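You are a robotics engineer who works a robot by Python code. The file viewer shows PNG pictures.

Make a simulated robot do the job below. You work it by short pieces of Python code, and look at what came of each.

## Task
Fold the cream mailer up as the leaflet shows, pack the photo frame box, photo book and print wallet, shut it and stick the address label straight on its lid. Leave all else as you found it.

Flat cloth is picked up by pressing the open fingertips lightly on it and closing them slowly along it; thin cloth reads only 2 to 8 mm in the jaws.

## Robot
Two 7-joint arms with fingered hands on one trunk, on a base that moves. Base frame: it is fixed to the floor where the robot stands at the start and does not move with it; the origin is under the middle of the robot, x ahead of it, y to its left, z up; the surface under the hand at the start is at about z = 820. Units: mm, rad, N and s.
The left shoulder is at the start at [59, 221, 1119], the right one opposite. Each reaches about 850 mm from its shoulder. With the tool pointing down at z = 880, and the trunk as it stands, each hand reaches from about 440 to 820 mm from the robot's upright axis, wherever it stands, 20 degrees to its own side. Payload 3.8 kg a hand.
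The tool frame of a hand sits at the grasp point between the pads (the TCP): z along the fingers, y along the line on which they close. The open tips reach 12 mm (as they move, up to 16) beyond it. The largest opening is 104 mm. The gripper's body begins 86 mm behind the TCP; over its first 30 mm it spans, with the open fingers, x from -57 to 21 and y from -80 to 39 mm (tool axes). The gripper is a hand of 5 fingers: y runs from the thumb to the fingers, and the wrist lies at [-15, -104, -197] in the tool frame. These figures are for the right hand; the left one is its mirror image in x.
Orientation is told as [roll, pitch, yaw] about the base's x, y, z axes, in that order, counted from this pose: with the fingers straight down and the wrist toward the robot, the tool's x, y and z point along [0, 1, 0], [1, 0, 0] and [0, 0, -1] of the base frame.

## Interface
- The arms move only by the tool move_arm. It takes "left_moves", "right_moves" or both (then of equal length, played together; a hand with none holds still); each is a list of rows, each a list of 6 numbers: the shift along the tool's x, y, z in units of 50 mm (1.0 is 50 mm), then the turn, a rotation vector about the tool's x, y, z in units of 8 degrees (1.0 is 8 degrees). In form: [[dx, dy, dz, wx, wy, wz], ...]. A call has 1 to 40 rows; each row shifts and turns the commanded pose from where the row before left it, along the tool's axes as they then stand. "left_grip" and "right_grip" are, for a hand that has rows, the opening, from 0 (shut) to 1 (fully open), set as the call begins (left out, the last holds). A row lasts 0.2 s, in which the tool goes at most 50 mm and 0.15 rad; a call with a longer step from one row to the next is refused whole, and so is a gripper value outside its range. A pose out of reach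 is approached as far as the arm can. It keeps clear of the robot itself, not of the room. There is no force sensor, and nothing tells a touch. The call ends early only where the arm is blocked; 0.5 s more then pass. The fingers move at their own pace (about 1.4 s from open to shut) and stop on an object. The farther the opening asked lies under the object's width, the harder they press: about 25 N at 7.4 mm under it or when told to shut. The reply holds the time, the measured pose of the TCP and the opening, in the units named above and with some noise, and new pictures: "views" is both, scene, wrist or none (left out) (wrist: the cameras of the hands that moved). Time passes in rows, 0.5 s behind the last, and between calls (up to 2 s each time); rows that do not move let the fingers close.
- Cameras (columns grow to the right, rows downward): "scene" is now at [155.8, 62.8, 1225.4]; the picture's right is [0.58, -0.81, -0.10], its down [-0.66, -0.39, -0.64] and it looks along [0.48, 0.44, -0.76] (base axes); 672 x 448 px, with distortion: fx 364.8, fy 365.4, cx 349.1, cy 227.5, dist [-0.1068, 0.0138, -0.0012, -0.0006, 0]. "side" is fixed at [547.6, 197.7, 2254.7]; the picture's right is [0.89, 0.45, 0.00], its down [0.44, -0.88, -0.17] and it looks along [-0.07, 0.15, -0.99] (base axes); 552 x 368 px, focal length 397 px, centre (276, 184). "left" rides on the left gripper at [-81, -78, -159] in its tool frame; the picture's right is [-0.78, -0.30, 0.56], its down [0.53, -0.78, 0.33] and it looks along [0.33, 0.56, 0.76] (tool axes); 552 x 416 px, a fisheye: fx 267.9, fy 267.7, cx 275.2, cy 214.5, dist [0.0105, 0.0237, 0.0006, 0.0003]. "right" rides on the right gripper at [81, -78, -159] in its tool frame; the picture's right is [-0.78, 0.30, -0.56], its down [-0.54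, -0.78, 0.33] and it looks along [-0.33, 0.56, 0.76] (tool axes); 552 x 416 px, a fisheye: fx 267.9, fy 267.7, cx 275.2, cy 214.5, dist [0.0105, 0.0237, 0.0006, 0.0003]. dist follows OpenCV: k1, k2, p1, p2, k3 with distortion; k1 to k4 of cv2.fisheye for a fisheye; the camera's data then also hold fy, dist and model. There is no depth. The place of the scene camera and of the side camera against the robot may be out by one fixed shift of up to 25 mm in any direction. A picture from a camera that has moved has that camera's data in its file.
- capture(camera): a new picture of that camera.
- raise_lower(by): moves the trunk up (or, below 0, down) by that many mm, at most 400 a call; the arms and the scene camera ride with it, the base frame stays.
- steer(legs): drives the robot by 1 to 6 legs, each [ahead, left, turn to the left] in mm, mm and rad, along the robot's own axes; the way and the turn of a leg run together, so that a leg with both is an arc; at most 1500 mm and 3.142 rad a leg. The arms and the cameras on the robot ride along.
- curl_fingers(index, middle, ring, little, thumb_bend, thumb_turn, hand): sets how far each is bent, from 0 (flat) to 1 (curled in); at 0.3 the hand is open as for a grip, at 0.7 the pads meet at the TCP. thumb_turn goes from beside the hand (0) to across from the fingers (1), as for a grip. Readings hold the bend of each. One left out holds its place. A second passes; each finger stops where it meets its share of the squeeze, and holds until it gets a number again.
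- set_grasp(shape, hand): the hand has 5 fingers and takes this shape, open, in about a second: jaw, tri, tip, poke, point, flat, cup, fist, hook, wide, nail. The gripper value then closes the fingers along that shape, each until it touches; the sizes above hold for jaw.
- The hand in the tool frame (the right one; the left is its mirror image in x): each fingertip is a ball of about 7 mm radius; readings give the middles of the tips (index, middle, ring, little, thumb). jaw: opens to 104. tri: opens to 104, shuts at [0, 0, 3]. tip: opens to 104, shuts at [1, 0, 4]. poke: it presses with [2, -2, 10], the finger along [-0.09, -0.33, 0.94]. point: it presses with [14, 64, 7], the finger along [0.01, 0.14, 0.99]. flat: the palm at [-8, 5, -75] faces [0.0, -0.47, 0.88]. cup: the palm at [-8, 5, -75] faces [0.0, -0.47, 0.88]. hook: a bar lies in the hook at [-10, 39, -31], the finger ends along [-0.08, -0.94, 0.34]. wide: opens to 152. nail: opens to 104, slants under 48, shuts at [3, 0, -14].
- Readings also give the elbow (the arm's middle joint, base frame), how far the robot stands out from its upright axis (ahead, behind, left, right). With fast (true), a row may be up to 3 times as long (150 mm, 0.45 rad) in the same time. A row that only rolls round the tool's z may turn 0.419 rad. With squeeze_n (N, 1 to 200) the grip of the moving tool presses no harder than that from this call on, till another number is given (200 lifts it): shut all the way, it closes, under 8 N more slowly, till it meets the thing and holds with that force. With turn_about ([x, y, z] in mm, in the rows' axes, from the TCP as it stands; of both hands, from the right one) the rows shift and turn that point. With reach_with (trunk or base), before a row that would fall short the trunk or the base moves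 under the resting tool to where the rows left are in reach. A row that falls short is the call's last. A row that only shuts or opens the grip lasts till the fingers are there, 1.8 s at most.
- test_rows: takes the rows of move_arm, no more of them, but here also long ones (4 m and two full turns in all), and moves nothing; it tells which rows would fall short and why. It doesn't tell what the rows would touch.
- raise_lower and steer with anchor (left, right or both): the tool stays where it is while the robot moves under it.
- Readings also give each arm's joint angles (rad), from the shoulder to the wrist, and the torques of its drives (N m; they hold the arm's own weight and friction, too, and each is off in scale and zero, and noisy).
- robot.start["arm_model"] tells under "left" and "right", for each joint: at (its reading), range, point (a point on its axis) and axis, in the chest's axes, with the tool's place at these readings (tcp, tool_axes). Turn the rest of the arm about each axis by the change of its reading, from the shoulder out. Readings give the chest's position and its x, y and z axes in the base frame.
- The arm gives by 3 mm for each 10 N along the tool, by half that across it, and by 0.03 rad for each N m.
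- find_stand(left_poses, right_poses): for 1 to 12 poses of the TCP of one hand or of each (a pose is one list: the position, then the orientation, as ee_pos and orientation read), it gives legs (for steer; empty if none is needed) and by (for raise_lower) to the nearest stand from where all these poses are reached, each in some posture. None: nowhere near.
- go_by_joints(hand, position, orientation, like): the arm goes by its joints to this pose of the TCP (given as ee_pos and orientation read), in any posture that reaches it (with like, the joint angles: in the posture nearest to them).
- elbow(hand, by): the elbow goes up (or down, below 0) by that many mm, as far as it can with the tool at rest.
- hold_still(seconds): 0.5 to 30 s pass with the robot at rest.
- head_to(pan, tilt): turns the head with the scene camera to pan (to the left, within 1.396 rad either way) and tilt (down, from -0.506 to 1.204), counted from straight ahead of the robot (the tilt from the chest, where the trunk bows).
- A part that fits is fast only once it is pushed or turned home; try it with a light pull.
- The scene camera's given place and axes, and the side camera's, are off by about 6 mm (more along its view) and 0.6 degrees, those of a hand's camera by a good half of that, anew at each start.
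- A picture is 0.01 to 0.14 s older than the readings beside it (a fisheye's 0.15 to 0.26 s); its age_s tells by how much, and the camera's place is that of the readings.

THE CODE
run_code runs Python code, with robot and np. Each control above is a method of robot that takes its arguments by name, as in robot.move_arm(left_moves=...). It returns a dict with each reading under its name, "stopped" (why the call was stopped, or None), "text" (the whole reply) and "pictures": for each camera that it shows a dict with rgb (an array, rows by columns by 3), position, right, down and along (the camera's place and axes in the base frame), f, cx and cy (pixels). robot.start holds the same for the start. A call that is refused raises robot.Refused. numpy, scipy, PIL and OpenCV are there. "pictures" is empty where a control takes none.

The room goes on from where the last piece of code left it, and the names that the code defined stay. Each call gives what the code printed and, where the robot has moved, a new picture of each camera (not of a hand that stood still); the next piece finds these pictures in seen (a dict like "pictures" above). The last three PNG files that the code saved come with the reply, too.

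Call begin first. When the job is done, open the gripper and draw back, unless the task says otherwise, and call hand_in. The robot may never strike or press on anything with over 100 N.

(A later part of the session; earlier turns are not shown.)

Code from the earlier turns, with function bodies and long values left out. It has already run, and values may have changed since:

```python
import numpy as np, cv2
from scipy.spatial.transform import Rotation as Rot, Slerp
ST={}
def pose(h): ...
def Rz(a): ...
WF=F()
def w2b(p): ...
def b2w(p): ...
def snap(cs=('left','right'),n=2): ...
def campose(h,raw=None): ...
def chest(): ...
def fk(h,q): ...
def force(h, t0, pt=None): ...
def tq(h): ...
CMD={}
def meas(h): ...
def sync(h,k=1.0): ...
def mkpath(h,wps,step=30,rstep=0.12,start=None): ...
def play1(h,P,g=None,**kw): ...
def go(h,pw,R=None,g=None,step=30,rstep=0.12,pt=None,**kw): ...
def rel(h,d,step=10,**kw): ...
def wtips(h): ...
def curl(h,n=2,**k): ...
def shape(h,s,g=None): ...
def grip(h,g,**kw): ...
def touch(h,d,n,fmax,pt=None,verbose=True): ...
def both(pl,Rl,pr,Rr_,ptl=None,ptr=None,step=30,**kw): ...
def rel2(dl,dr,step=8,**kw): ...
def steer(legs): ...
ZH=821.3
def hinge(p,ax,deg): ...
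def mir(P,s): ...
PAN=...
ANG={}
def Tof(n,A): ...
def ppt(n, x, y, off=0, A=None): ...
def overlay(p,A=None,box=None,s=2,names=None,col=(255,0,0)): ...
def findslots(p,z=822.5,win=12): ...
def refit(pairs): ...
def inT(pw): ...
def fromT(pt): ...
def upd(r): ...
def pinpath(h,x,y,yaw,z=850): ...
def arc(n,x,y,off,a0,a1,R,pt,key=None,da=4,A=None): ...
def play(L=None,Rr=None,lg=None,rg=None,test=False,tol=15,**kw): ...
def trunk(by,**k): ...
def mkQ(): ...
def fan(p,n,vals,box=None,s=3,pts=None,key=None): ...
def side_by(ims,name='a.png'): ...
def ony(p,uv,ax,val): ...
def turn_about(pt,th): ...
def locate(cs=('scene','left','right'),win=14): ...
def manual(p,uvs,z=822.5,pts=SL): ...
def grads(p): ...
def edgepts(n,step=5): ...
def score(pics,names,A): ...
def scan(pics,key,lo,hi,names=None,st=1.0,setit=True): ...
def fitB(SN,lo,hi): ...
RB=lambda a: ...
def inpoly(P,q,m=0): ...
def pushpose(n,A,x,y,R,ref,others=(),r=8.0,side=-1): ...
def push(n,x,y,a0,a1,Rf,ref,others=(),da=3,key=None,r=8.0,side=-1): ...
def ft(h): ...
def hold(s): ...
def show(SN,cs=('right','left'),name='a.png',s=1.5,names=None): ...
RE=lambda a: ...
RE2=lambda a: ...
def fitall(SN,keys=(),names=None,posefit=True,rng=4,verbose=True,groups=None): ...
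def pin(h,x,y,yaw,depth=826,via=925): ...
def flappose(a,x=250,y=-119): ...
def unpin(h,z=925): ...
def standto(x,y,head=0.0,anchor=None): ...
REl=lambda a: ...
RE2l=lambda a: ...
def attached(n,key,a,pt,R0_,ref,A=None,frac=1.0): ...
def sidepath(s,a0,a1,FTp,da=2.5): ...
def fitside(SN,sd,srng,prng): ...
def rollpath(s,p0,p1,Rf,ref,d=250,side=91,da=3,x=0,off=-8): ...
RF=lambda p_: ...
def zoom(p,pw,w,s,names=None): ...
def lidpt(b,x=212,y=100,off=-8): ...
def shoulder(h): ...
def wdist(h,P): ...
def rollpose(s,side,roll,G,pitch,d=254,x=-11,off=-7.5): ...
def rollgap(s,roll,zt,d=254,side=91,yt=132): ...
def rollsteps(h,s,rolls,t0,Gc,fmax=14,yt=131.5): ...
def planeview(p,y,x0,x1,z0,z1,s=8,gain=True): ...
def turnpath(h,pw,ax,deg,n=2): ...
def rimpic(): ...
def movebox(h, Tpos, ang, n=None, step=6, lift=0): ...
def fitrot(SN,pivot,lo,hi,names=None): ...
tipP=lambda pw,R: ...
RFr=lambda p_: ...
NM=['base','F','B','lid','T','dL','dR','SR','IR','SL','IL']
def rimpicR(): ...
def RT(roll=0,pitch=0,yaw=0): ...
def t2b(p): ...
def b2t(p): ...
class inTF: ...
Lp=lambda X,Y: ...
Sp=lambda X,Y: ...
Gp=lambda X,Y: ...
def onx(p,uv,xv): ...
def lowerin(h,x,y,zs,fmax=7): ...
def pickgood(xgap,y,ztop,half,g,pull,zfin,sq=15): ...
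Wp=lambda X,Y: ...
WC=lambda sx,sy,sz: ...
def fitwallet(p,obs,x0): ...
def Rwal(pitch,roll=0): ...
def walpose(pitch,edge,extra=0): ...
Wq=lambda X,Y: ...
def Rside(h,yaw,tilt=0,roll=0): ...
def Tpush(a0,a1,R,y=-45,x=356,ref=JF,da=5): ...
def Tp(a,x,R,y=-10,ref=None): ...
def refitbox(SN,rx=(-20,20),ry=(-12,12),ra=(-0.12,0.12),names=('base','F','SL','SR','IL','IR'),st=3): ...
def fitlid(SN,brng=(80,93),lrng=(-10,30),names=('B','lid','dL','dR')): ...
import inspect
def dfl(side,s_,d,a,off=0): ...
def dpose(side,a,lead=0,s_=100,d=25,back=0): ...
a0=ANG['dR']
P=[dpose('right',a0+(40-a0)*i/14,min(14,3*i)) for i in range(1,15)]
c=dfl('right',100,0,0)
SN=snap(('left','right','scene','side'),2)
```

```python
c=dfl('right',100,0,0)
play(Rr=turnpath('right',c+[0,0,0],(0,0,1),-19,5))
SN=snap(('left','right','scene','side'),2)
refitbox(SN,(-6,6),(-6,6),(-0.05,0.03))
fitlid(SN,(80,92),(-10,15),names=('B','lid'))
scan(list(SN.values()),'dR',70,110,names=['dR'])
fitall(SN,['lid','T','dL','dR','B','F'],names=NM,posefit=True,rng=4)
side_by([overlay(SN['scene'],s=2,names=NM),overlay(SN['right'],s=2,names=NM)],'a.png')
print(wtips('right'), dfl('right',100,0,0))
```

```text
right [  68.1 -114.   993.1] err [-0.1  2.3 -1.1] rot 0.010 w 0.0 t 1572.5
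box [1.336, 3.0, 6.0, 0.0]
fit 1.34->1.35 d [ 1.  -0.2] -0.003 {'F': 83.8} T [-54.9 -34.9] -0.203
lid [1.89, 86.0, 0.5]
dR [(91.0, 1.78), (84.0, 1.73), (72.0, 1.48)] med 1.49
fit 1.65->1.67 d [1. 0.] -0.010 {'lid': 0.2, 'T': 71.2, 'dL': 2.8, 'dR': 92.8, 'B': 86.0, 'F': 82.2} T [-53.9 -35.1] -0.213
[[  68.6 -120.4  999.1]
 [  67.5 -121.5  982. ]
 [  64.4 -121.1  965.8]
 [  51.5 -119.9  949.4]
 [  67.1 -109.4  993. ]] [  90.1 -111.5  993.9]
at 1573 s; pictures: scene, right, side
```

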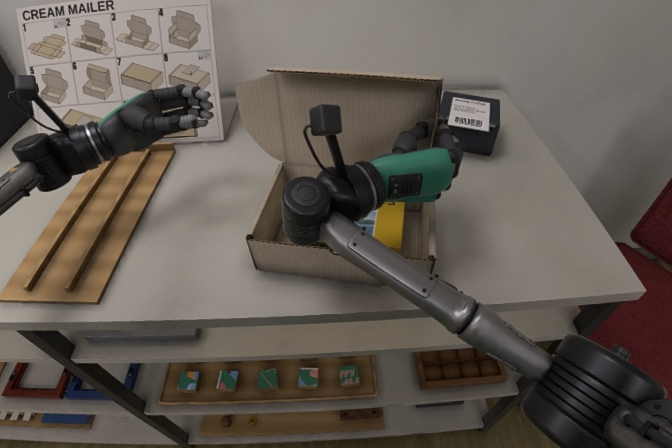

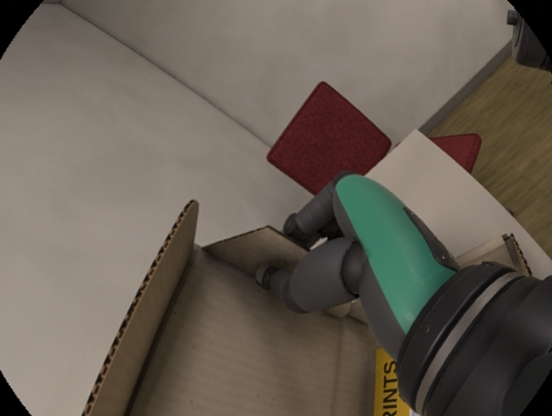

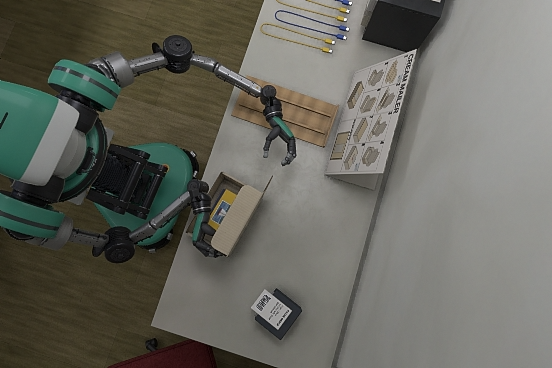

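```python
hold(7)
c=dfl('right',100,0,0)
play(Rr=turnpath('right',c,(0,0,1),30,6))
grip('right',0.4); hold(0.5)
p,R=CMD['right']
play(Rr=mkpath('right',[(p-65*R[:,2],R,15)]))
p,R=CMD['right']
play(Rr=mkpath('right',[(w2b([0,-230,1000]),Rside('right',40),20)]))
SN=snap(('left','right','scene','side'),2)
refitbox(SN,(-9,9),(-12,9),(-0.05,0.08))
fitlid(SN,(80,92),(-10,15),names=('B','lid'))
scan(list(SN.values()),'dR',40,100,names=['dR'])
fitall(SN,['lid','T','dL','dR','B','F'],names=NM,posefit=True,rng=4)
side_by([overlay(SN['scene'],s=2,names=NM),overlay(SN['right'],s=2,names=NM)],'a.png')
```

```text
right [  73.7 -131.3  993.9] err [ 0.7  1.3 -0.3] rot 0.003 w 0.0 t 1581.6
right [  12.2 -151.2  992.5] err [ 1.2  1.2 -1.7] rot 0.002 w 39.9 t 1585.1
right [   1.6 -227.4  999.7] err [ 1.6  2.6 -0.3] rot 0.008 w 39.9 t 1586.3
box [1.805, 0.0, -6.0, -0.025]
fit 1.81->1.83 d [ 1.5 -0.5] 0.003 {'F': 81.8} T [-53.9 -41.8] -0.235
lid [2.2, 86.0, -2.5]
dR [(73.0, 2.87), (96.0, 2.21), (89.0, 2.1)] med 2.05
fit 2.09->2.17 d [ 0.  -0.5] 0.019 {'lid': -1.5, 'T': 71.0, 'dL': 2.0, 'dR': 73.2, 'B': 86.0, 'F': 81.8} T [-54.  -42.3] -0.216
at 1587 s; pictures: scene, right, side
```

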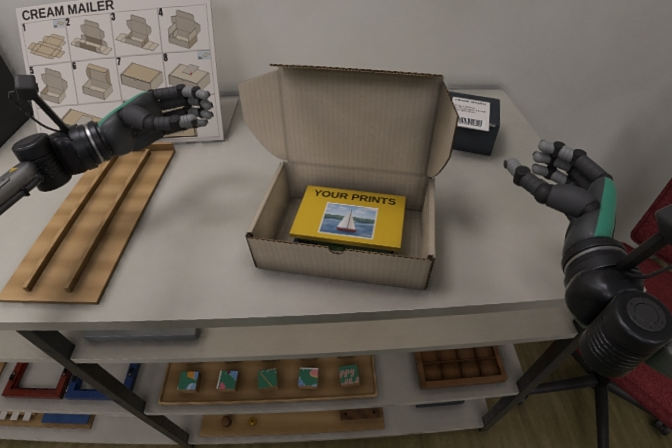

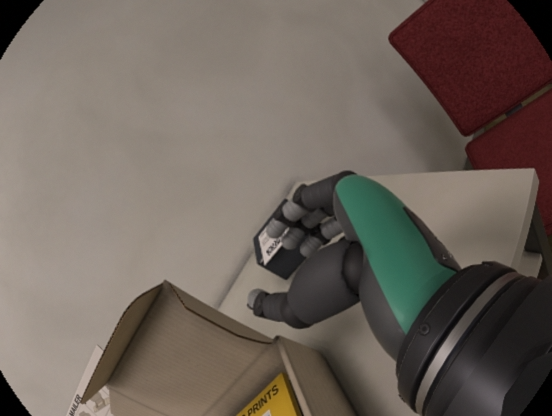

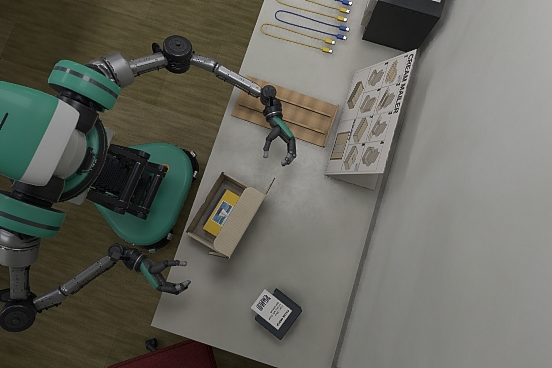

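```python
a0=ANG['dL']
play(L=mkpath('left',[dpose('left',a0,back=80)+(15,),dpose('left',a0)+(15,)]))
grip('left',0.0,squeeze_n=200); hold(0.8)
print(ST['left_width'],wtips('left'))
P=[dpose('left',a0+(62-a0)*i/16,min(14,3*i),d=24) for i in range(1,17)]
play(L=P)
SN=snap(('left','right','scene','side'),2)
refitbox(SN,(-9,9),(-12,9),(-0.03,0.1))
fitlid(SN,(80,92),(-10,15),names=('B','lid'))
scan(list(SN.values()),'dL',40,90,names=['dL'])
fitall(SN,['lid','T','dL','dR','B','F'],names=NM,posefit=True,rng=4)
side_by([overlay(SN['scene'],s=2,names=NM),overlay(SN['left'],s=2,names=NM)],'a.png')
print(wtips('left'), dfl('left',100,0,0))
```

```text
left [ 92.1 135.6 994.8] err [-0.2 -0.9  1.1] rot 0.004 w 46.7 t 1589.0
0.0 [[  94.6  133.3 1001.3]
 [  94.1  132.5  984.6]
 [  92.8  136.   967.1]
 [  92.3  148.9  952.3]
 [  83.1  134.3  995.9]]
left [ 72.3 122.6 995.5] err [ 0.2 -0.1 -0.2] rot 0.016 w 0.0 t 1596.0
box [1.236, 0.0, -6.0, 0.045]
fit 1.24->1.32 d [-1.  -1.8] 0.000 {'F': 81.5} T [-56.5 -49.7] -0.171
lid [1.82, 81.5, 3.5]
dL [(56.0, 1.83), (44.0, 1.76), (90.0, 1.42)] med 1.39
fit 1.58->1.62 d [0.2 0.2] 0.004 {'lid': 1.2, 'T': 71.0, 'dL': 53.0, 'dR': 75.2, 'B': 81.5, 'F': 81.2} T [-56.3 -49.5] -0.168
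[[  83.9  127.7 1002.4]
 [  83.8  127.2  984.4]
 [  79.5  127.6  968.9]
 [  68.4  133.   956. ]
 [  79.1  117.2  996.2]] [101.9 111.5 992.7]
at 1596 s; pictures: scene, left, side
```

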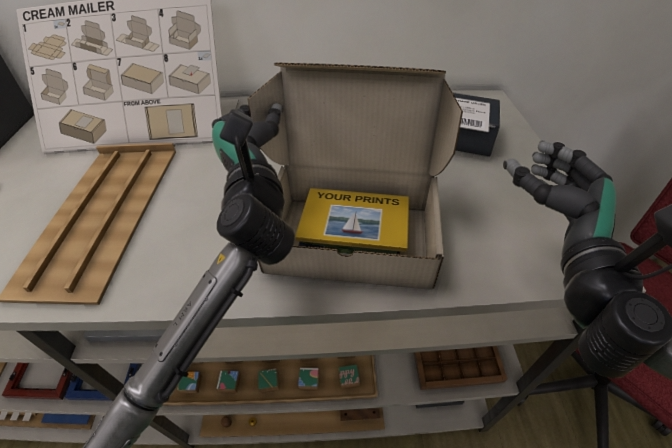

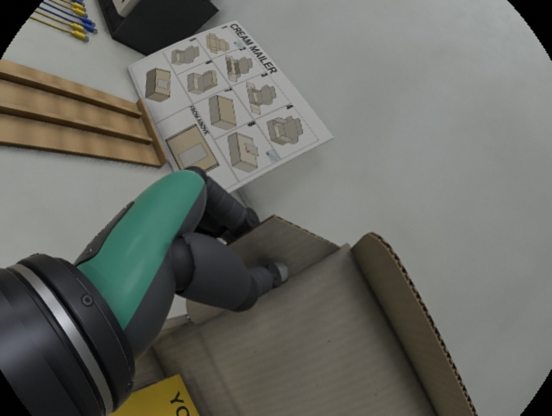

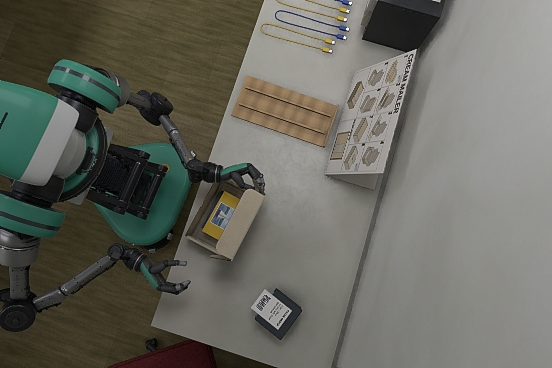

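```python
c=dfl('left',100,0,0)+[-2,0,0]
play(L=turnpath('left',c,(0,0,1),36,9))
SN=snap(('left','right','scene','side'),2)
refitbox(SN,(-9,9),(-9,9),(-0.03,0.08))
fitlid(SN,(78,92),(-10,15),names=('B','lid'))
scan(list(SN.values()),'dL',70,110,names=['dL'])
fitall(SN,['lid','T','dL','dR','B','F'],names=NM,posefit=True,rng=4)
side_by([overlay(SN['scene'],s=2,names=NM),overlay(SN['left'],s=2,names=NM)],'a.png')
print(wtips('left'), dfl('left',100,0,0))
```

```text
left [ 74.4 111.6 996.3] err [0.3 0.2 0.6] rot 0.014 w 0.0 t 1598.7
box [1.212, 9.0, -6.0, 0.045]
fit 1.21->1.32 d [ 1.5 -0.5] 0.016 {'F': 83.8} T [-47.  -57.6] -0.106
lid [1.89, 82.5, 2.0]
dL [(91.0, 1.56), (74.0, 1.42), (79.0, 1.42)] med 1.39
fit 1.64->1.67 d [0.5 0. ] 0.005 {'lid': 2.0, 'T': 70.8, 'dL': 91.2, 'dR': 70.5, 'B': 82.5, 'F': 83.8} T [-46.5 -57.6] -0.101
[[  74.5  115.4 1002.4]
 [  73.9  116.4  986.1]
 [  69.5  116.3  969.7]
 [  59.   114.7  955.5]
 [  75.4  103.9  996.9]] [ 97.6 111.5 993.2]
at 1599 s; pictures: scene, left, side
```

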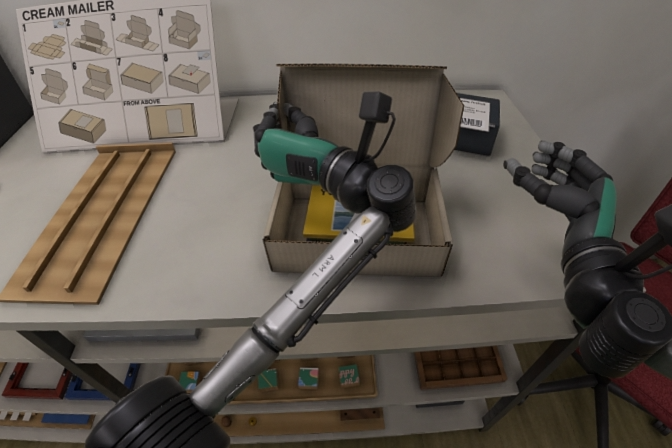

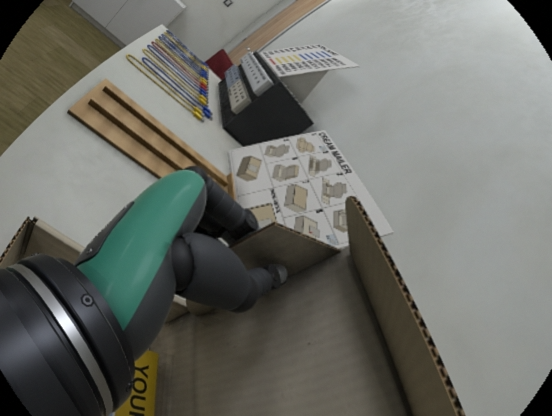

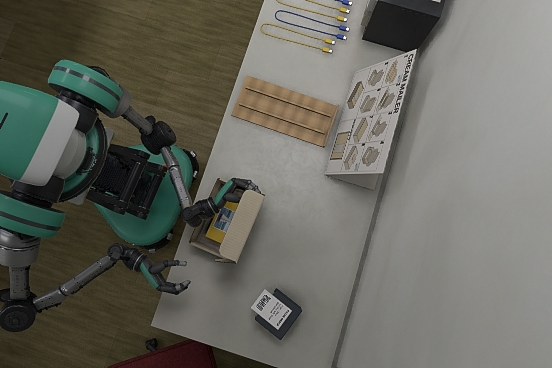

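```python
hold(7)
c=dfl('left',100,0,0)
play(L=turnpath('left',c,(0,0,1),-30,6))
grip('left',0.4); hold(0.5)
p,R=CMD['left']
play(L=mkpath('left',[(p-65*R[:,2],R,15)]))
play(L=mkpath('left',[(w2b([0,230,1000]),Rside('left',-40),20)]))
SN=snap(('left','right','scene','side'),2)
refitbox(SN,(-9,9),(-9,9),(-0.08,0.05))
fitlid(SN,(78,92),(-10,15),names=('B','lid'))
scan(list(SN.values()),'dL',40,100,names=['dL'])
fitall(SN,['lid','T','dL','dR','B','F'],names=NM,posefit=True,rng=4)
side_by([overlay(SN['scene'],s=2,names=NM),overlay(SN['left'],s=2,names=NM)],'a.png')
```

```text
left [ 75.8 126.8 996.6] err [0.5 0.2 0.9] rot 0.009 w 0.0 t 1607.7
left [ 12.5 143.5 996.2] err [0.1 0.6 0.5] rot 0.005 w 40.7 t 1611.3
left [  1.  229.8 998.8] err [ 1.  -0.2 -1.2] rot 0.007 w 40.7 t 1612.8
box [1.621, 6.0, -3.0, 0.045]
fit 1.62->1.68 d [-0.8  1. ] 0.005 {'F': 83.2} T [-41.5 -60.2] -0.051
lid [2.32, 84.0, 0.5]
dL [(68.0, 2.61), (57.0, 2.22), (100.0, 2.02)] med 1.76
fit 2.06->2.10 d [1.2 0. ] -0.003 {'lid': 0.5, 'T': 72.0, 'dL': 68.2, 'dR': 71.2, 'B': 84.0, 'F': 82.2} T [-40.2 -60.2] -0.054
at 1613 s; pictures: scene, left, side
```

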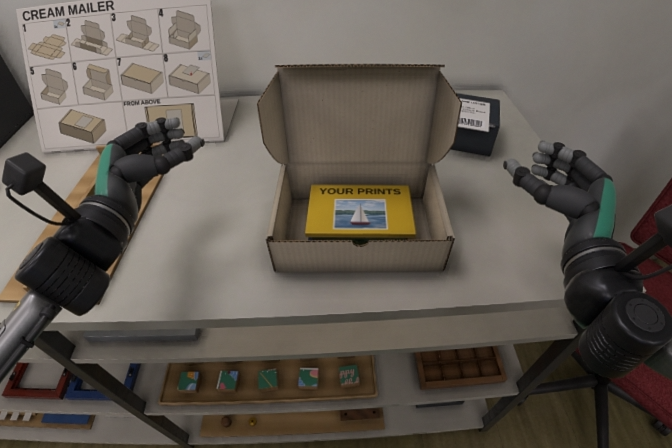

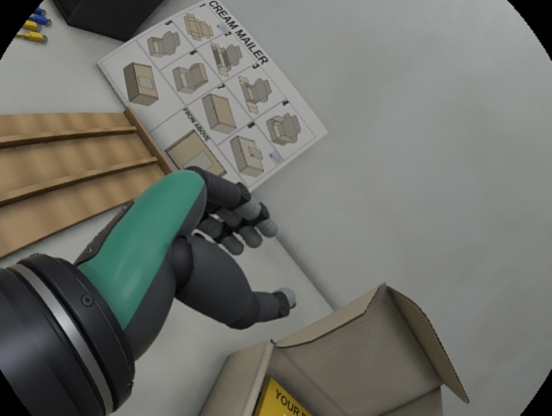

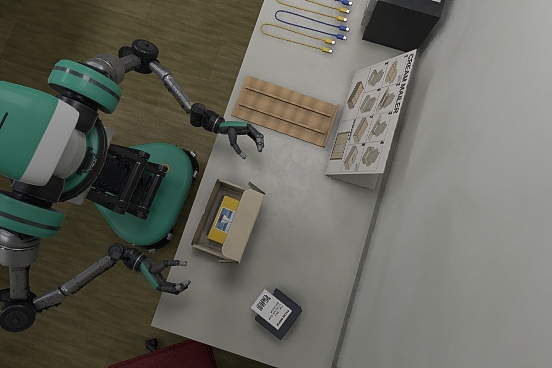

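```python
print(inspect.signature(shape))
shape('right','tip'); shape('left','tip')
grip('right',0.38); grip('left',0.38); hold(2)
for h in ('right','left'):
    p,R=pose(h); print(h, ((np.array(ST[h+'_fingertips'])-p)@R).round(1), ST[h+'_width'])
```

```text
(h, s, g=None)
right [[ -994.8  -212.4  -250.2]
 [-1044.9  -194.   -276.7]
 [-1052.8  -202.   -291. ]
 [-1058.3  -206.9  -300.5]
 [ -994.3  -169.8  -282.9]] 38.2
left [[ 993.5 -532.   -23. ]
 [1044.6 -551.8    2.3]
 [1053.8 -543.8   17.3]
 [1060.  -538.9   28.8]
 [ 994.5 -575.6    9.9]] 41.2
at 1622 s; pictures: scene, side
```

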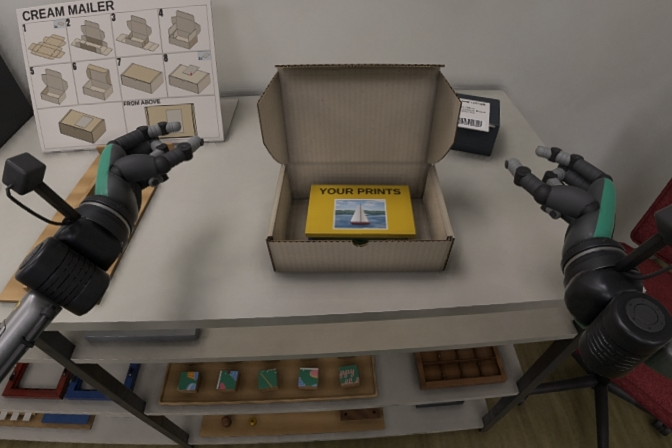

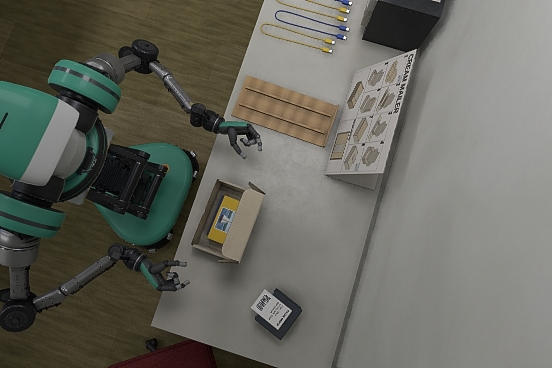

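```python
TIP={h:np.array(ST[h+'_fingertips'],float) for h in ('right','left')}
print(TIP)
def hinge(Bang): 
    return np.array([78.5+73*np.cos(np.radians(Bang)),0,821.3+73*np.sin(np.radians(Bang))])
def Ryw(deg): return Rot.from_rotvec([0,np.radians(deg),0]).as_matrix()
def lidc(pw,e,Bang):
    q=Ryw(90-e)@(np.array(pw)-hinge(Bang)); return np.array([q[...,2],-q[...,0],q[...,1]])   # s,d,y
def cpose(h,e,Bang,yth=117.5,gap=0,s_=112,yaw=100,tilt=30):
    sg=1 if h=='right' else -1
    R0=Rz(-WF.a)@Rside(h,sg*yaw,tilt)
    ti,tt=R0@TIP[h][0],R0@TIP[h][4]
    p0=np.array([8.5+gap-ti[0],-sg*yth-tt[1],s_-tt[2]])
    Q=Ryw(-(90-e))
    return (w2b(hinge(Bang)+Q@p0),Rz(WF.a)@Q@R0)
for h in ('right','left'):
    p,R=cpose(h,70,88)
    print(h,[lidc(b2w(p+R@t),70,88).round(0).tolist() for t in TIP[h]], 'wrist',b2w(p+R@np.array([-15*(1 if h=='right' else -1),-104,-197])))
e0=180-ANG['B']-ANG['lid']
def cpath(h,lst): return [cpose(h,*a) for a in lst]
lst=[(e0,84,200,6),(e0,84,117.5,6),(88,88),(70,89),(55,89),(38,89)]
print(play(L=mkpath('left',cpath('left',lst)),test=True),play(Rr=mkpath('right',cpath('right',lst)),test=True))
print(b2w(cpose('right',38,89)[0]+cpose('right',38,89)[1]@np.array([-15,-104,-197])))
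```

```text
{'right': array([[  0.3,  26.7,   3.2],
       [ -9.5,  -3.8, -47. ],
       [-25.7,  -6. , -55. ],
       [-36.2,  -7.8, -60.5],
       [  0. , -27. ,   3.5]]), 'left': array([[ -0.2,  26.7,   4.1],
       [  8.4,  -4.2, -47. ],
       [ 25.2,  -6.8, -56.1],
       [ 37.4,  -9.7, -62.3],
       [  0.1, -27.9,   3.1]])}
right [[112.0, -8.0, -108.0], [129.0, 13.0, -161.0], [119.0, 13.0, -176.0], [113.0, 13.0, -187.0], [112.0, 44.0, -117.0]] wrist [ -70.5 -309.3 1051.1]
left [[112.0, -8.0, 107.0], [130.0, 13.0, 160.0], [120.0, 13.0, 177.0], [112.0, 14.0, 188.0], [112.0, 45.0, 118.0]] wrist [ -70.4  308.7 1051.1]
True True
[-131.9 -309.3  947. ]
at 1622 s; pictures: scene, side
```

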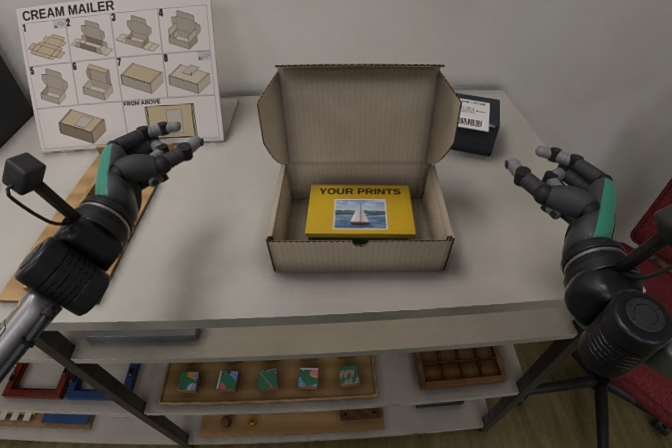

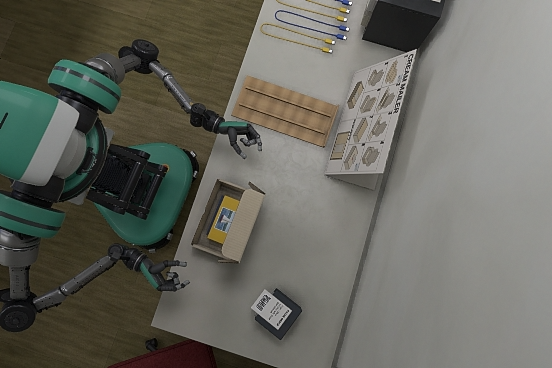

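```python
cpose.__defaults__=(117.5,0,112,106,30)
lst=[(e0,84,200,6),(e0,84,117.5,6),(88,88),(70,89),(55,89),(38,89)]
print(play(L=mkpath('left',cpath('left',lst)),test=True),play(Rr=mkpath('right',cpath('right',lst)),test=True))
def both(lst,step=12,**kw):
    PL=mkpath('left',[q+(step,) for q in cpath('left',lst)]); PR=mkpath('right',[q+(step,) for q in cpath('right',lst)])
    play(L=PL,Rr=PR,**kw)
both([(e0,84,210,6),(e0,84,160,6)],step=20)
SN=snap(('left','right','scene','side'),3)
fitall(SN,['lid','T','dL','dR','B','F'],names=NM,posefit=True,rng=3)
side_by([overlay(SN['left'],s=2,names=NM),overlay(SN['right'],s=2,names=NM)],'a.png')
print(wtips('left')[[0,4]],wtips('right')[[0,4]])
```

```text
True True
left [  86.8  154.7 1008.4] err [-0.1 -0.2  0.4] rot 0.003 w 41.2 t 1625.5
right [  86.8 -154.4 1006.8] err [ 0.1  1.1 -1.3] rot 0.005 w 38.2 t 1625.5
Traceback (most recent call last):
  File "code186", line 9, in <module>
    fitall(SN,['lid','T','dL','dR','B','F'],names=NM,posefit=True,rng=3)
    ~~~~~~^^^^^^^^^^^^^^^^^^^^^^^^^^^^^^^^^^^^^^^^^^^^^^^^^^^^^^^^^^^^^^
TypeError: hinge() takes 1 positional argument but 3 were given
at 1626 s; pictures: scene, right, left, side
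```

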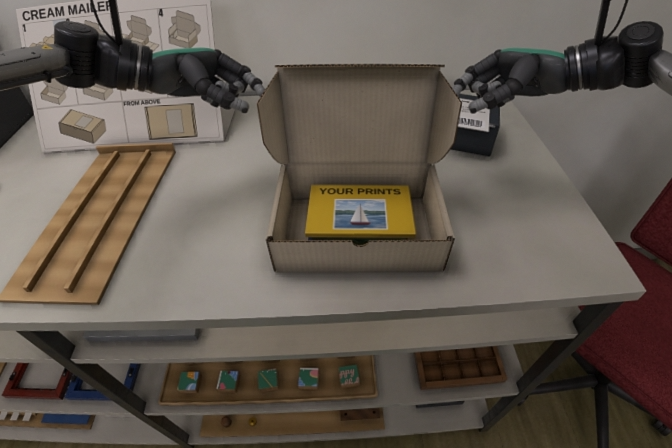

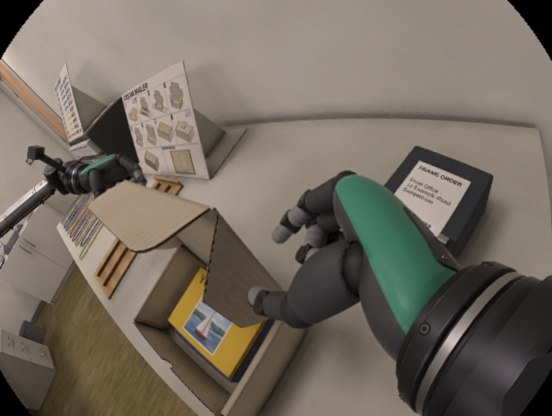

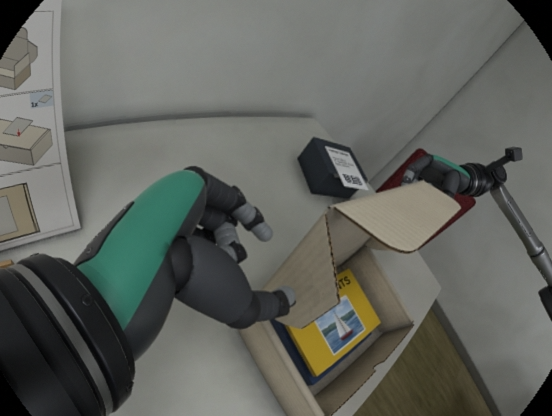

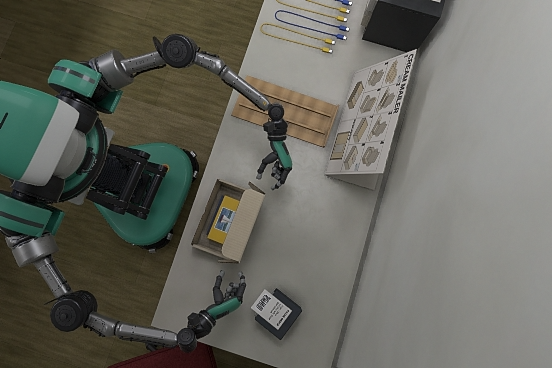

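```python
import dis
lidh=hinge
users=[n for n,f_ in list(globals().items()) if callable(f_) and hasattr(f_,'__code__') and 'hinge' in f_.__code__.co_names]
print(users)
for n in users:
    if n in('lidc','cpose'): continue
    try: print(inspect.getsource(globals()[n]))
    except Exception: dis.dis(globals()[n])
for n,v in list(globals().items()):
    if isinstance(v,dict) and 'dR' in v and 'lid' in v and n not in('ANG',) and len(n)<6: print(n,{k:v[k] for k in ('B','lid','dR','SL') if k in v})
```

```text
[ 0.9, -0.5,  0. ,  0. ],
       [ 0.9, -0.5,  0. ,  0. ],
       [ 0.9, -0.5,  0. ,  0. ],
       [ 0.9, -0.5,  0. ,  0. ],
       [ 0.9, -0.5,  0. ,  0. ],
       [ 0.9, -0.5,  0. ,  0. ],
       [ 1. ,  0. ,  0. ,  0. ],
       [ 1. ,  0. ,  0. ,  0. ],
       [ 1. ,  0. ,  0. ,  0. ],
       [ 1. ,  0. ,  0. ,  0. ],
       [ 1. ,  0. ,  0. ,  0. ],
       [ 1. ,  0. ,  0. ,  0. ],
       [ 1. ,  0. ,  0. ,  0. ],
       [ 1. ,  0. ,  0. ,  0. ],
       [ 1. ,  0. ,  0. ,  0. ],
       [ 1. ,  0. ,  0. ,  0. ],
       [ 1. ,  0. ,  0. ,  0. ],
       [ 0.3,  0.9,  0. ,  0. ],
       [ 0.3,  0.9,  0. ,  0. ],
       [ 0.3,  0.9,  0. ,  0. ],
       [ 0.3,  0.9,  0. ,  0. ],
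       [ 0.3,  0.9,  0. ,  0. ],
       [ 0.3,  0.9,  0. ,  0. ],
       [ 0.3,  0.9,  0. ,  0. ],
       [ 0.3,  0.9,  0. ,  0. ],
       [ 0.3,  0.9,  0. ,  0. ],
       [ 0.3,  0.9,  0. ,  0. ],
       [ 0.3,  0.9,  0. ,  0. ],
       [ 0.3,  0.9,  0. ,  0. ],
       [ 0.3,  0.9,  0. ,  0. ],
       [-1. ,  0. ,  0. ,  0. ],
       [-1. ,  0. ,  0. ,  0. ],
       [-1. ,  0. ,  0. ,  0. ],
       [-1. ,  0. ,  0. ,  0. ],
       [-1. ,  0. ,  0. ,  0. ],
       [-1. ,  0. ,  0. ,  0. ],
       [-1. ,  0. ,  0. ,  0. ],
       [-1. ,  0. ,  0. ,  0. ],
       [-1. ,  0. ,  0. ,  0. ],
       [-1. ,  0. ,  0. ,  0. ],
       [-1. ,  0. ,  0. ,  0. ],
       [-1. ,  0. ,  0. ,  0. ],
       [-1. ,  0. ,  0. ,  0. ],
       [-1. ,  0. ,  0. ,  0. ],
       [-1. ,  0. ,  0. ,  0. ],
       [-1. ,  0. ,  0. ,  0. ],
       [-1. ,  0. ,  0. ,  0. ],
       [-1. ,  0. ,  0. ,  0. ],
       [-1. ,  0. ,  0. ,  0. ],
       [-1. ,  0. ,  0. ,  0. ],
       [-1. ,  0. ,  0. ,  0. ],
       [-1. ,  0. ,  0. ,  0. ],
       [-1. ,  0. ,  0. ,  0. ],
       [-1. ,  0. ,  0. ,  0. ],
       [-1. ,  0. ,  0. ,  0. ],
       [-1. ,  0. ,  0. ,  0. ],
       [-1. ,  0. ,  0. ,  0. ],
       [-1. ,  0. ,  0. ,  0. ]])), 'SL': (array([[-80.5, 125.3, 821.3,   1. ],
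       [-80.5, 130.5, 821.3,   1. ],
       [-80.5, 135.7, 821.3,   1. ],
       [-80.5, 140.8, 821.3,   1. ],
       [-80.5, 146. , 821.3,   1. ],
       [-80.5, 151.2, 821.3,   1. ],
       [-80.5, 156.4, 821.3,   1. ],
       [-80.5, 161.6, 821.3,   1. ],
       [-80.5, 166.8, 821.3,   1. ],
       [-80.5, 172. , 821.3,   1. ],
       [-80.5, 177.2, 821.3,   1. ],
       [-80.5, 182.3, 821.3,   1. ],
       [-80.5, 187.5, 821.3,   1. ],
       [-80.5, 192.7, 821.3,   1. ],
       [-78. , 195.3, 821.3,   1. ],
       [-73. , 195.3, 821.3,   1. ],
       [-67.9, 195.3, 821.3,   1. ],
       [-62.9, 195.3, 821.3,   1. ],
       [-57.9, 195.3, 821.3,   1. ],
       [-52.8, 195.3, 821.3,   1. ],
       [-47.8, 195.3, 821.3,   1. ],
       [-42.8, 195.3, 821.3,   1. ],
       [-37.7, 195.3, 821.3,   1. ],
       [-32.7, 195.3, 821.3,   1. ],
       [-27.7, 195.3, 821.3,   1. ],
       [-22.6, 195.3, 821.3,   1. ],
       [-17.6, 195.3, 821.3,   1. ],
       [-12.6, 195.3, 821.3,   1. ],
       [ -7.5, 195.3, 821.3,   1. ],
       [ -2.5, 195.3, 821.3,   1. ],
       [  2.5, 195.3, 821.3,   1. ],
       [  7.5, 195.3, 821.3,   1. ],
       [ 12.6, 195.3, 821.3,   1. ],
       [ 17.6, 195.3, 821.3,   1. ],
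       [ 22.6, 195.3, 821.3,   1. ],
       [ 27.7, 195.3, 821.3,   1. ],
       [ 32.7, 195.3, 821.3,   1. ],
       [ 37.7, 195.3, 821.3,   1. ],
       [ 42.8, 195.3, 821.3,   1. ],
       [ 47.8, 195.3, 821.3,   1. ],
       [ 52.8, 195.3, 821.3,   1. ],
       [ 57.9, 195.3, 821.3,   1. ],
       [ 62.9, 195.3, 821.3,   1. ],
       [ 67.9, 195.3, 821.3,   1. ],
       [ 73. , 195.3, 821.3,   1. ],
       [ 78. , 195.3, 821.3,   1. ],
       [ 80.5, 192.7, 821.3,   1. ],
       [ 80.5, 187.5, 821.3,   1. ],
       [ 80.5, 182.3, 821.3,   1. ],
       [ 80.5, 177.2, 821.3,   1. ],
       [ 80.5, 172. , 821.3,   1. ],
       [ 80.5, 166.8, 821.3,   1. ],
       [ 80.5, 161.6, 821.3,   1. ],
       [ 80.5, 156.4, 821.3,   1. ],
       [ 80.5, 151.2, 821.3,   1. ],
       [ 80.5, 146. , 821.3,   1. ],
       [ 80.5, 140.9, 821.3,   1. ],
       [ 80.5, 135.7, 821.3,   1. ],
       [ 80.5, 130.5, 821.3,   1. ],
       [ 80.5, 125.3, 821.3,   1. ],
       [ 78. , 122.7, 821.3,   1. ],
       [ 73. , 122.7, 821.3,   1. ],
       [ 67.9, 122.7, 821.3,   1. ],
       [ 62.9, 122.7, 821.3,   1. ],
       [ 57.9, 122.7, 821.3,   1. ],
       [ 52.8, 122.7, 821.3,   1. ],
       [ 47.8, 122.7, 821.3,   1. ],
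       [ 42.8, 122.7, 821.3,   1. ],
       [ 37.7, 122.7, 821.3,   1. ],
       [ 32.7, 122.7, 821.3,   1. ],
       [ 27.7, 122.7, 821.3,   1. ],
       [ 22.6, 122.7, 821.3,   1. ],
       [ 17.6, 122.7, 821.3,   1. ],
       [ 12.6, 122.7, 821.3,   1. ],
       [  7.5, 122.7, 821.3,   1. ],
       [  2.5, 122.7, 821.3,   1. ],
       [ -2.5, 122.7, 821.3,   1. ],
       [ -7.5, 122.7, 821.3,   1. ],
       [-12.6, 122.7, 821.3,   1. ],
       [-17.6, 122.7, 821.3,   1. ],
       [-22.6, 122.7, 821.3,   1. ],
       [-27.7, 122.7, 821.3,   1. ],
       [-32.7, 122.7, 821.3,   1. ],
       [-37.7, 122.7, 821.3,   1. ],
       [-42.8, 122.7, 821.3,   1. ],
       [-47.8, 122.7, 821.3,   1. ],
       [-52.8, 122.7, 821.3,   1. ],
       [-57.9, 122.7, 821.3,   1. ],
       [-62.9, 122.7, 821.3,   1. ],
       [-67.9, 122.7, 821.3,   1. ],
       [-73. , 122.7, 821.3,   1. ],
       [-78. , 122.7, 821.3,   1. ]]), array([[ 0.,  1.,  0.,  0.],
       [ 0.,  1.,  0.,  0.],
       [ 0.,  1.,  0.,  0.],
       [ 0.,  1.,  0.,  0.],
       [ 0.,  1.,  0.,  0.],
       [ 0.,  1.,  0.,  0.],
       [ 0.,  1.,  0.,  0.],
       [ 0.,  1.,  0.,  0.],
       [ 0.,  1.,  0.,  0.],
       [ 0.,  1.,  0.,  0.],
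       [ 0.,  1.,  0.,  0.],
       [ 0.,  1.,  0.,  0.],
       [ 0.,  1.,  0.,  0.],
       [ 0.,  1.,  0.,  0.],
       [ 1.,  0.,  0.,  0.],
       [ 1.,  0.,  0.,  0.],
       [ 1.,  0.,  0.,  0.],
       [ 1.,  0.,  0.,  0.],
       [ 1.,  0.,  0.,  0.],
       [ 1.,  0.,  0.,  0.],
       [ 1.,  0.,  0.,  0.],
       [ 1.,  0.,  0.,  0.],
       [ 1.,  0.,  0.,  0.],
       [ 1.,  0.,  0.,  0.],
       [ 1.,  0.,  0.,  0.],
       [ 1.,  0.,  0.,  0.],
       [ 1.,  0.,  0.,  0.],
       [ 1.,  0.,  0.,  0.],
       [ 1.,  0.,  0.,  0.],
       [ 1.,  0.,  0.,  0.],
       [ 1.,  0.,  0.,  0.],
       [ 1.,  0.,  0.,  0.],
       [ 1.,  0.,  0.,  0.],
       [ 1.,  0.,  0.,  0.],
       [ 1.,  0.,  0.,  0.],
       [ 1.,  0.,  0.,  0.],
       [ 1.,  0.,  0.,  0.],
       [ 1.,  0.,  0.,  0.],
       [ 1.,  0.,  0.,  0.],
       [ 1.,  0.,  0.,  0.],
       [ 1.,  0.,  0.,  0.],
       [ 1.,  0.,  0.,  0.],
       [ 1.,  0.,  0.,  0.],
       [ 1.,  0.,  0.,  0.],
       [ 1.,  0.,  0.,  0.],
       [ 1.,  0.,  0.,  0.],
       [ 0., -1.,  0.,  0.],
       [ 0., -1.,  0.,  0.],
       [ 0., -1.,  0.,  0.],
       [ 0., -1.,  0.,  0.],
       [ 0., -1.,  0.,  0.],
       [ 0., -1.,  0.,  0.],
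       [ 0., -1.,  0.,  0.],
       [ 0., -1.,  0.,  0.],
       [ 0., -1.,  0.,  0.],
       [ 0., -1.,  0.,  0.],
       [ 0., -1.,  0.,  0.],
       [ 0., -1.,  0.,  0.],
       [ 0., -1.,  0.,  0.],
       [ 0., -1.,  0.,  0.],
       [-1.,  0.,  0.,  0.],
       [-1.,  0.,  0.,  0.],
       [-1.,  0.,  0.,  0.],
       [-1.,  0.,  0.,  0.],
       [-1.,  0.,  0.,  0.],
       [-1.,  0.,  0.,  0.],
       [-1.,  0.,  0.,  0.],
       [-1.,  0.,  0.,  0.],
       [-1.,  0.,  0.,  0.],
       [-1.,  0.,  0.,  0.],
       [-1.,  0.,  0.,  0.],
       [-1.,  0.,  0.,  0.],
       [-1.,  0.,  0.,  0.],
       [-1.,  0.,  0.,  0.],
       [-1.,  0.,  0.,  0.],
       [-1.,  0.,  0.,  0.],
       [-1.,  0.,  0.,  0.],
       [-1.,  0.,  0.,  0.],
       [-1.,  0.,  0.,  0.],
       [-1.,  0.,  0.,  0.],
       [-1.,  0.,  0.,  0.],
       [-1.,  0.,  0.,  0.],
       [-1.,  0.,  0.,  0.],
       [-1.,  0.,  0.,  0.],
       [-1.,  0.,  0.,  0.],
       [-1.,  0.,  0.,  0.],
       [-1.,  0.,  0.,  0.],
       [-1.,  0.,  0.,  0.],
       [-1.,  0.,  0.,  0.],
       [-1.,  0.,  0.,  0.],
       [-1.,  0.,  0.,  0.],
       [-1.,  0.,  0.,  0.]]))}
at 1626 s; pictures: none, as the robot has not moved
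```

```python
print(users)
for n in users:
    if n in('lidc','cpose'): continue
    print(n,[ (i.opname[:12],i.argrepr) for i in dis.get_instructions(globals()[n])][:90])
cand=[n for n,v in list(globals().items()) if isinstance(v,dict) and 'dR' in v and 'lid' in v]
print(cand)
```

```text
['Tof', 'lidc', 'cpose']
Tof [('RESUME', ''), ('LOAD_GLOBAL', 'PAN'), ('LOAD_FAST', 'n'), ('BINARY_SUBSC', ''), ('UNPACK_SEQUE', ''), ('STORE_FAST_S', 'par, p'), ('STORE_FAST_S', 'ax, _'), ('LOAD_FAST', 'par'), ('POP_JUMP_IF_', 'to L1'), ('LOAD_GLOBAL', 'np'), ('LOAD_ATTR', 'eye + NULL|self'), ('LOAD_CONST', '4'), ('CALL', ''), ('RETURN_VALUE', ''), ('LOAD_GLOBAL', 'Tof + NULL'), ('LOAD_FAST_LO', 'par, A'), ('CALL', ''), ('LOAD_GLOBAL', 'hinge + NULL'), ('LOAD_FAST_LO', 'p, ax'), ('LOAD_FAST', 'A'), ('LOAD_ATTR', 'get + NULL|self'), ('LOAD_FAST', 'n'), ('LOAD_CONST', '0'), ('CALL', ''), ('CALL', ''), ('BINARY_OP', '@'), ('RETURN_VALUE', '')]
['PAN', 'ANG', 'EP']
at 1626 s; pictures: none, as the robot has not moved
```

```python
print({k:PAN[k][:3] for k in ('B','lid','dR','T')})
def hinge(p,ax,deg):
    p=np.array(p,float); p=np.r_[p,ZH] if len(p)==2 else p
    ax=np.array(ax,float); ax=np.r_[ax,0] if len(ax)==2 else ax
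    Q=Rot.from_rotvec(ax/np.linalg.norm(ax)*np.radians(deg)).as_matrix(); M=np.eye(4); M[:3,:3]=Q; M[:3,3]=p-Q@p; return M
def lidc(pw,e,Bang):
    q=Ryw(90-e)@(np.array(pw)-lidh(Bang)); return np.array([q[...,2],-q[...,0],q[...,1]])   # s,d,y
def cpose(h,e,Bang,yth=117.5,gap=0,s_=112,yaw=106,tilt=30):
    sg=1 if h=='right' else -1
    R0=Rz(-WF.a)@Rside(h,sg*yaw,tilt)
    ti,tt=R0@TIP[h][0],R0@TIP[h][4]
    p0=np.array([8.5+gap-ti[0],-sg*yth-tt[1],s_-tt[2]])
    Q=Ryw(-(90-e))
    return (w2b(lidh(Bang)+Q@p0),Rz(WF.a)@Q@R0)
print(ppt('dR',251.5,-136.5,0,dict(ANG,B=84,lid=5,dR=45)),'expected [70.2,-129.2,994.2]')
fitall(SN,['lid','T','dL','dR','B','F'],names=NM,posefit=True,rng=3)
side_by([overlay(SN['left'],s=2,names=NM),overlay(SN['right'],s=2,names=NM)],'a.png')
print(wtips('left')[[0,4]],wtips('right')[[0,4]])
```

```text
{'B': ('base', (78.5, 0), (0, -1, 0)), 'lid': ('B', (151.5, 0), (0, -1, 0)), 'dR': ('lid', (0, -111.5), (-1, 0, 0)), 'T': ('lid', (305, 0), (0, -1, 0))}
[  70.2 -129.2  994.2] expected [70.2,-129.2,994.2]
fit 2.34->2.43 d [-1.5  1. ] 0.000 {'lid': -0.2, 'T': 73.5, 'dL': 68.5, 'dR': 73.8, 'B': 84.0, 'F': 83.8} T [-41.7 -59.2] -0.054
[[ 112.7  143.1 1004.2]
 [  60.8  159.1 1009.4]] [[ 113.  -145.1 1003.1]
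 [  61.5 -159.8 1007.4]]
at 1626 s; pictures: none, as the robot has not moved
```

```python
import os
o=overlay(SN['left'],s=2,names=NM); print(type(o), getattr(o,'size',None))
r_=side_by([overlay(SN['left'],s=2,names=NM),overlay(SN['right'],s=2,names=NM)],'a.png'); print(type(r_), os.getcwd(), [ (f_,os.path.getmtime(f_)) for f_ in os.listdir('.') if f_.endswith('.png')][:8])
```

```text
<class 'PIL.Image.Image'> (1104, 832)
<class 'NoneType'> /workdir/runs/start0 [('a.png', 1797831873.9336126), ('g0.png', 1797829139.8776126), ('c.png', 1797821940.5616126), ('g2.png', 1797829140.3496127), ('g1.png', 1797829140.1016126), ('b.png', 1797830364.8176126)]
at 1626 s; pictures: none, as the robot has not moved
```

View /workdir/runs/start0/a.png

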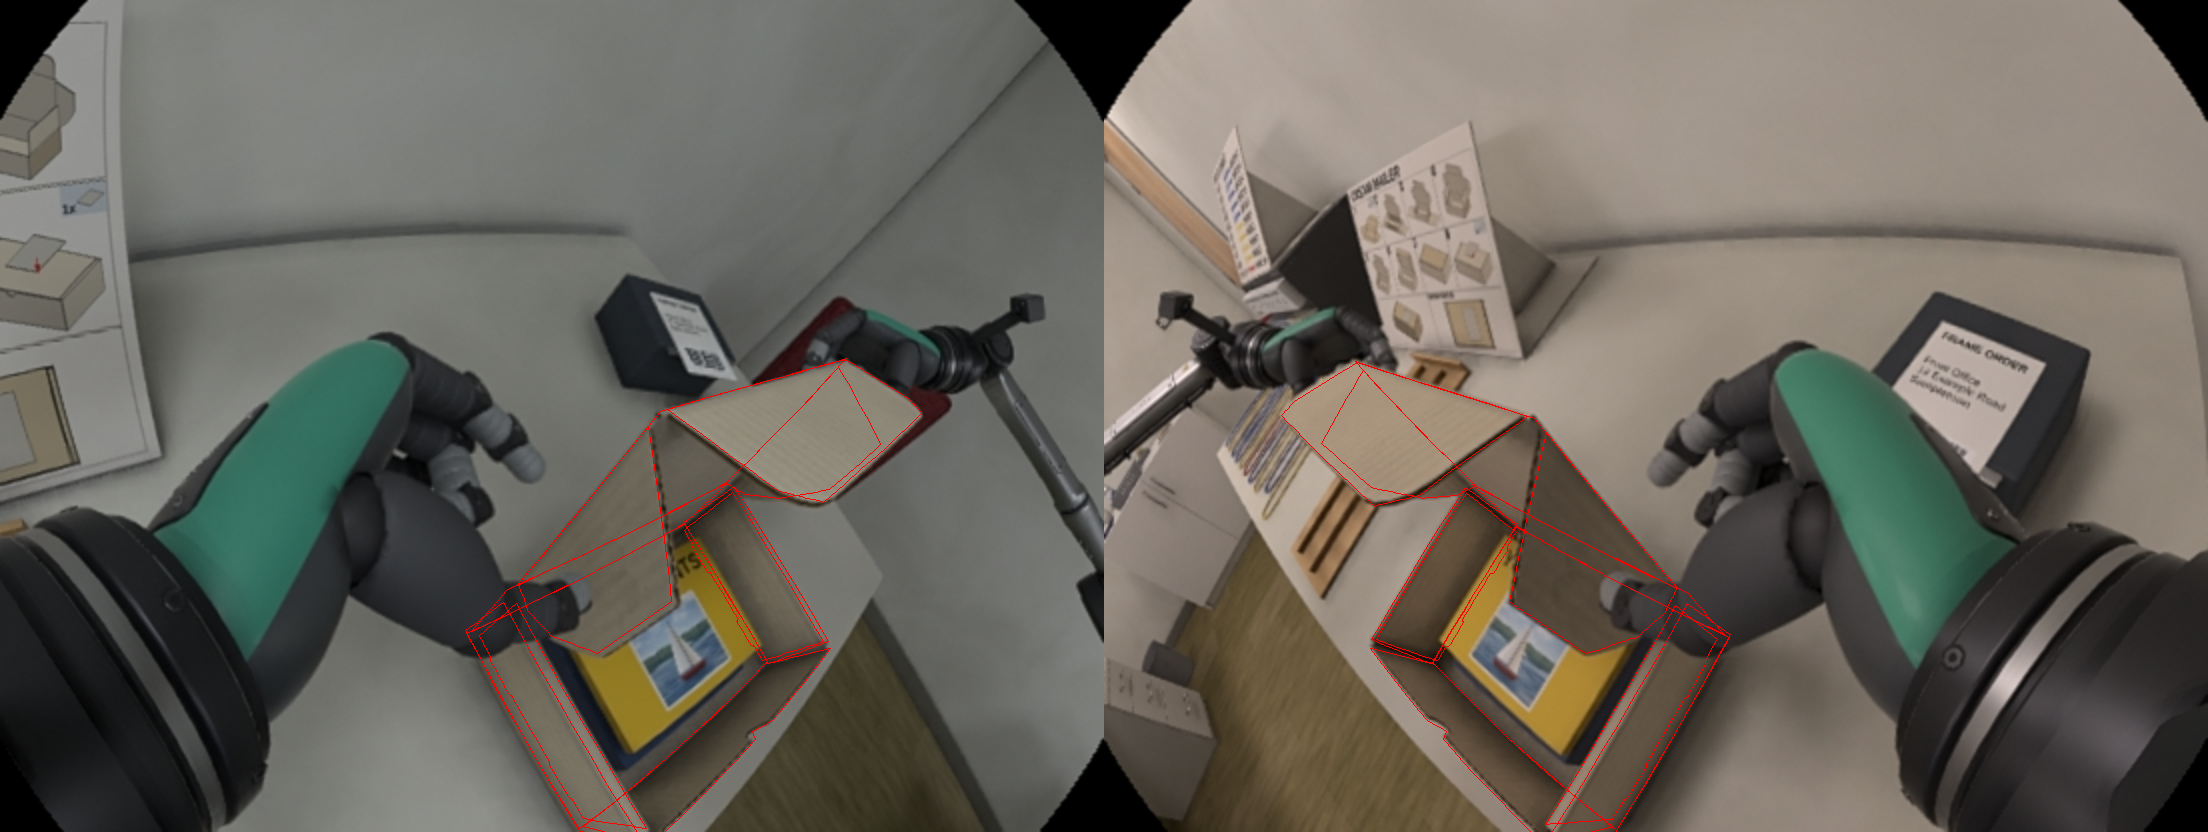

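```python
e0=180-ANG['B']-ANG['lid']
both([(e0,84,145,6),(e0,84,117.5,5)],step=6)
def chk(keys=('lid','T','dL','dR','B','F'),pose_=True,brng=(80,93),lrng=None,name='a.png',cams=('left','right'),box=False):
    global SN
    SN=snap(('left','right','scene','side'),2)
    if box: refitbox(SN,(-12,12),(-6,6),(-0.05,0.05))
    if lrng: fitlid(SN,brng,lrng,names=('B','lid','T'))
    fitall(SN,list(keys),names=NM,posefit=pose_,rng=4)
    side_by([overlay(SN[c],s=2,names=NM) for c in cams],name)
    e=180-ANG['B']-ANG['lid']; print('e',e,[lidc(wtips(h)[i],e,ANG['B']).round(1).tolist() for h in('left','right') for i in(0,4)])
ANG['dL']=ANG['dR']=90
chk(lrng=(-6,15))
```

```text
left [  88.6  113.5 1009.1] err [1.2 1.2 1. ] rot 0.005 w 41.3 t 1628.1
right [  88.7 -113.3 1007.9] err [ 1.5 -0.4 -0.3] rot 0.004 w 38.3 t 1628.1
lid [2.41, 83.0, 1.5]
fit 2.28->2.33 d [-0.5  0.8] 0.003 {'lid': 1.5, 'T': 71.8, 'dL': 92.8, 'dR': 94.5, 'B': 83.0, 'F': 83.2} T [-42.1 -58.4] -0.051
e 95.5 [[112.9, -15.7, 101.8], [112.9, 36.2, 116.9], [112.3, -15.4, -103.6], [112.6, 37.5, -120.7]]
at 1629 s; pictures: scene, right, left, side
```

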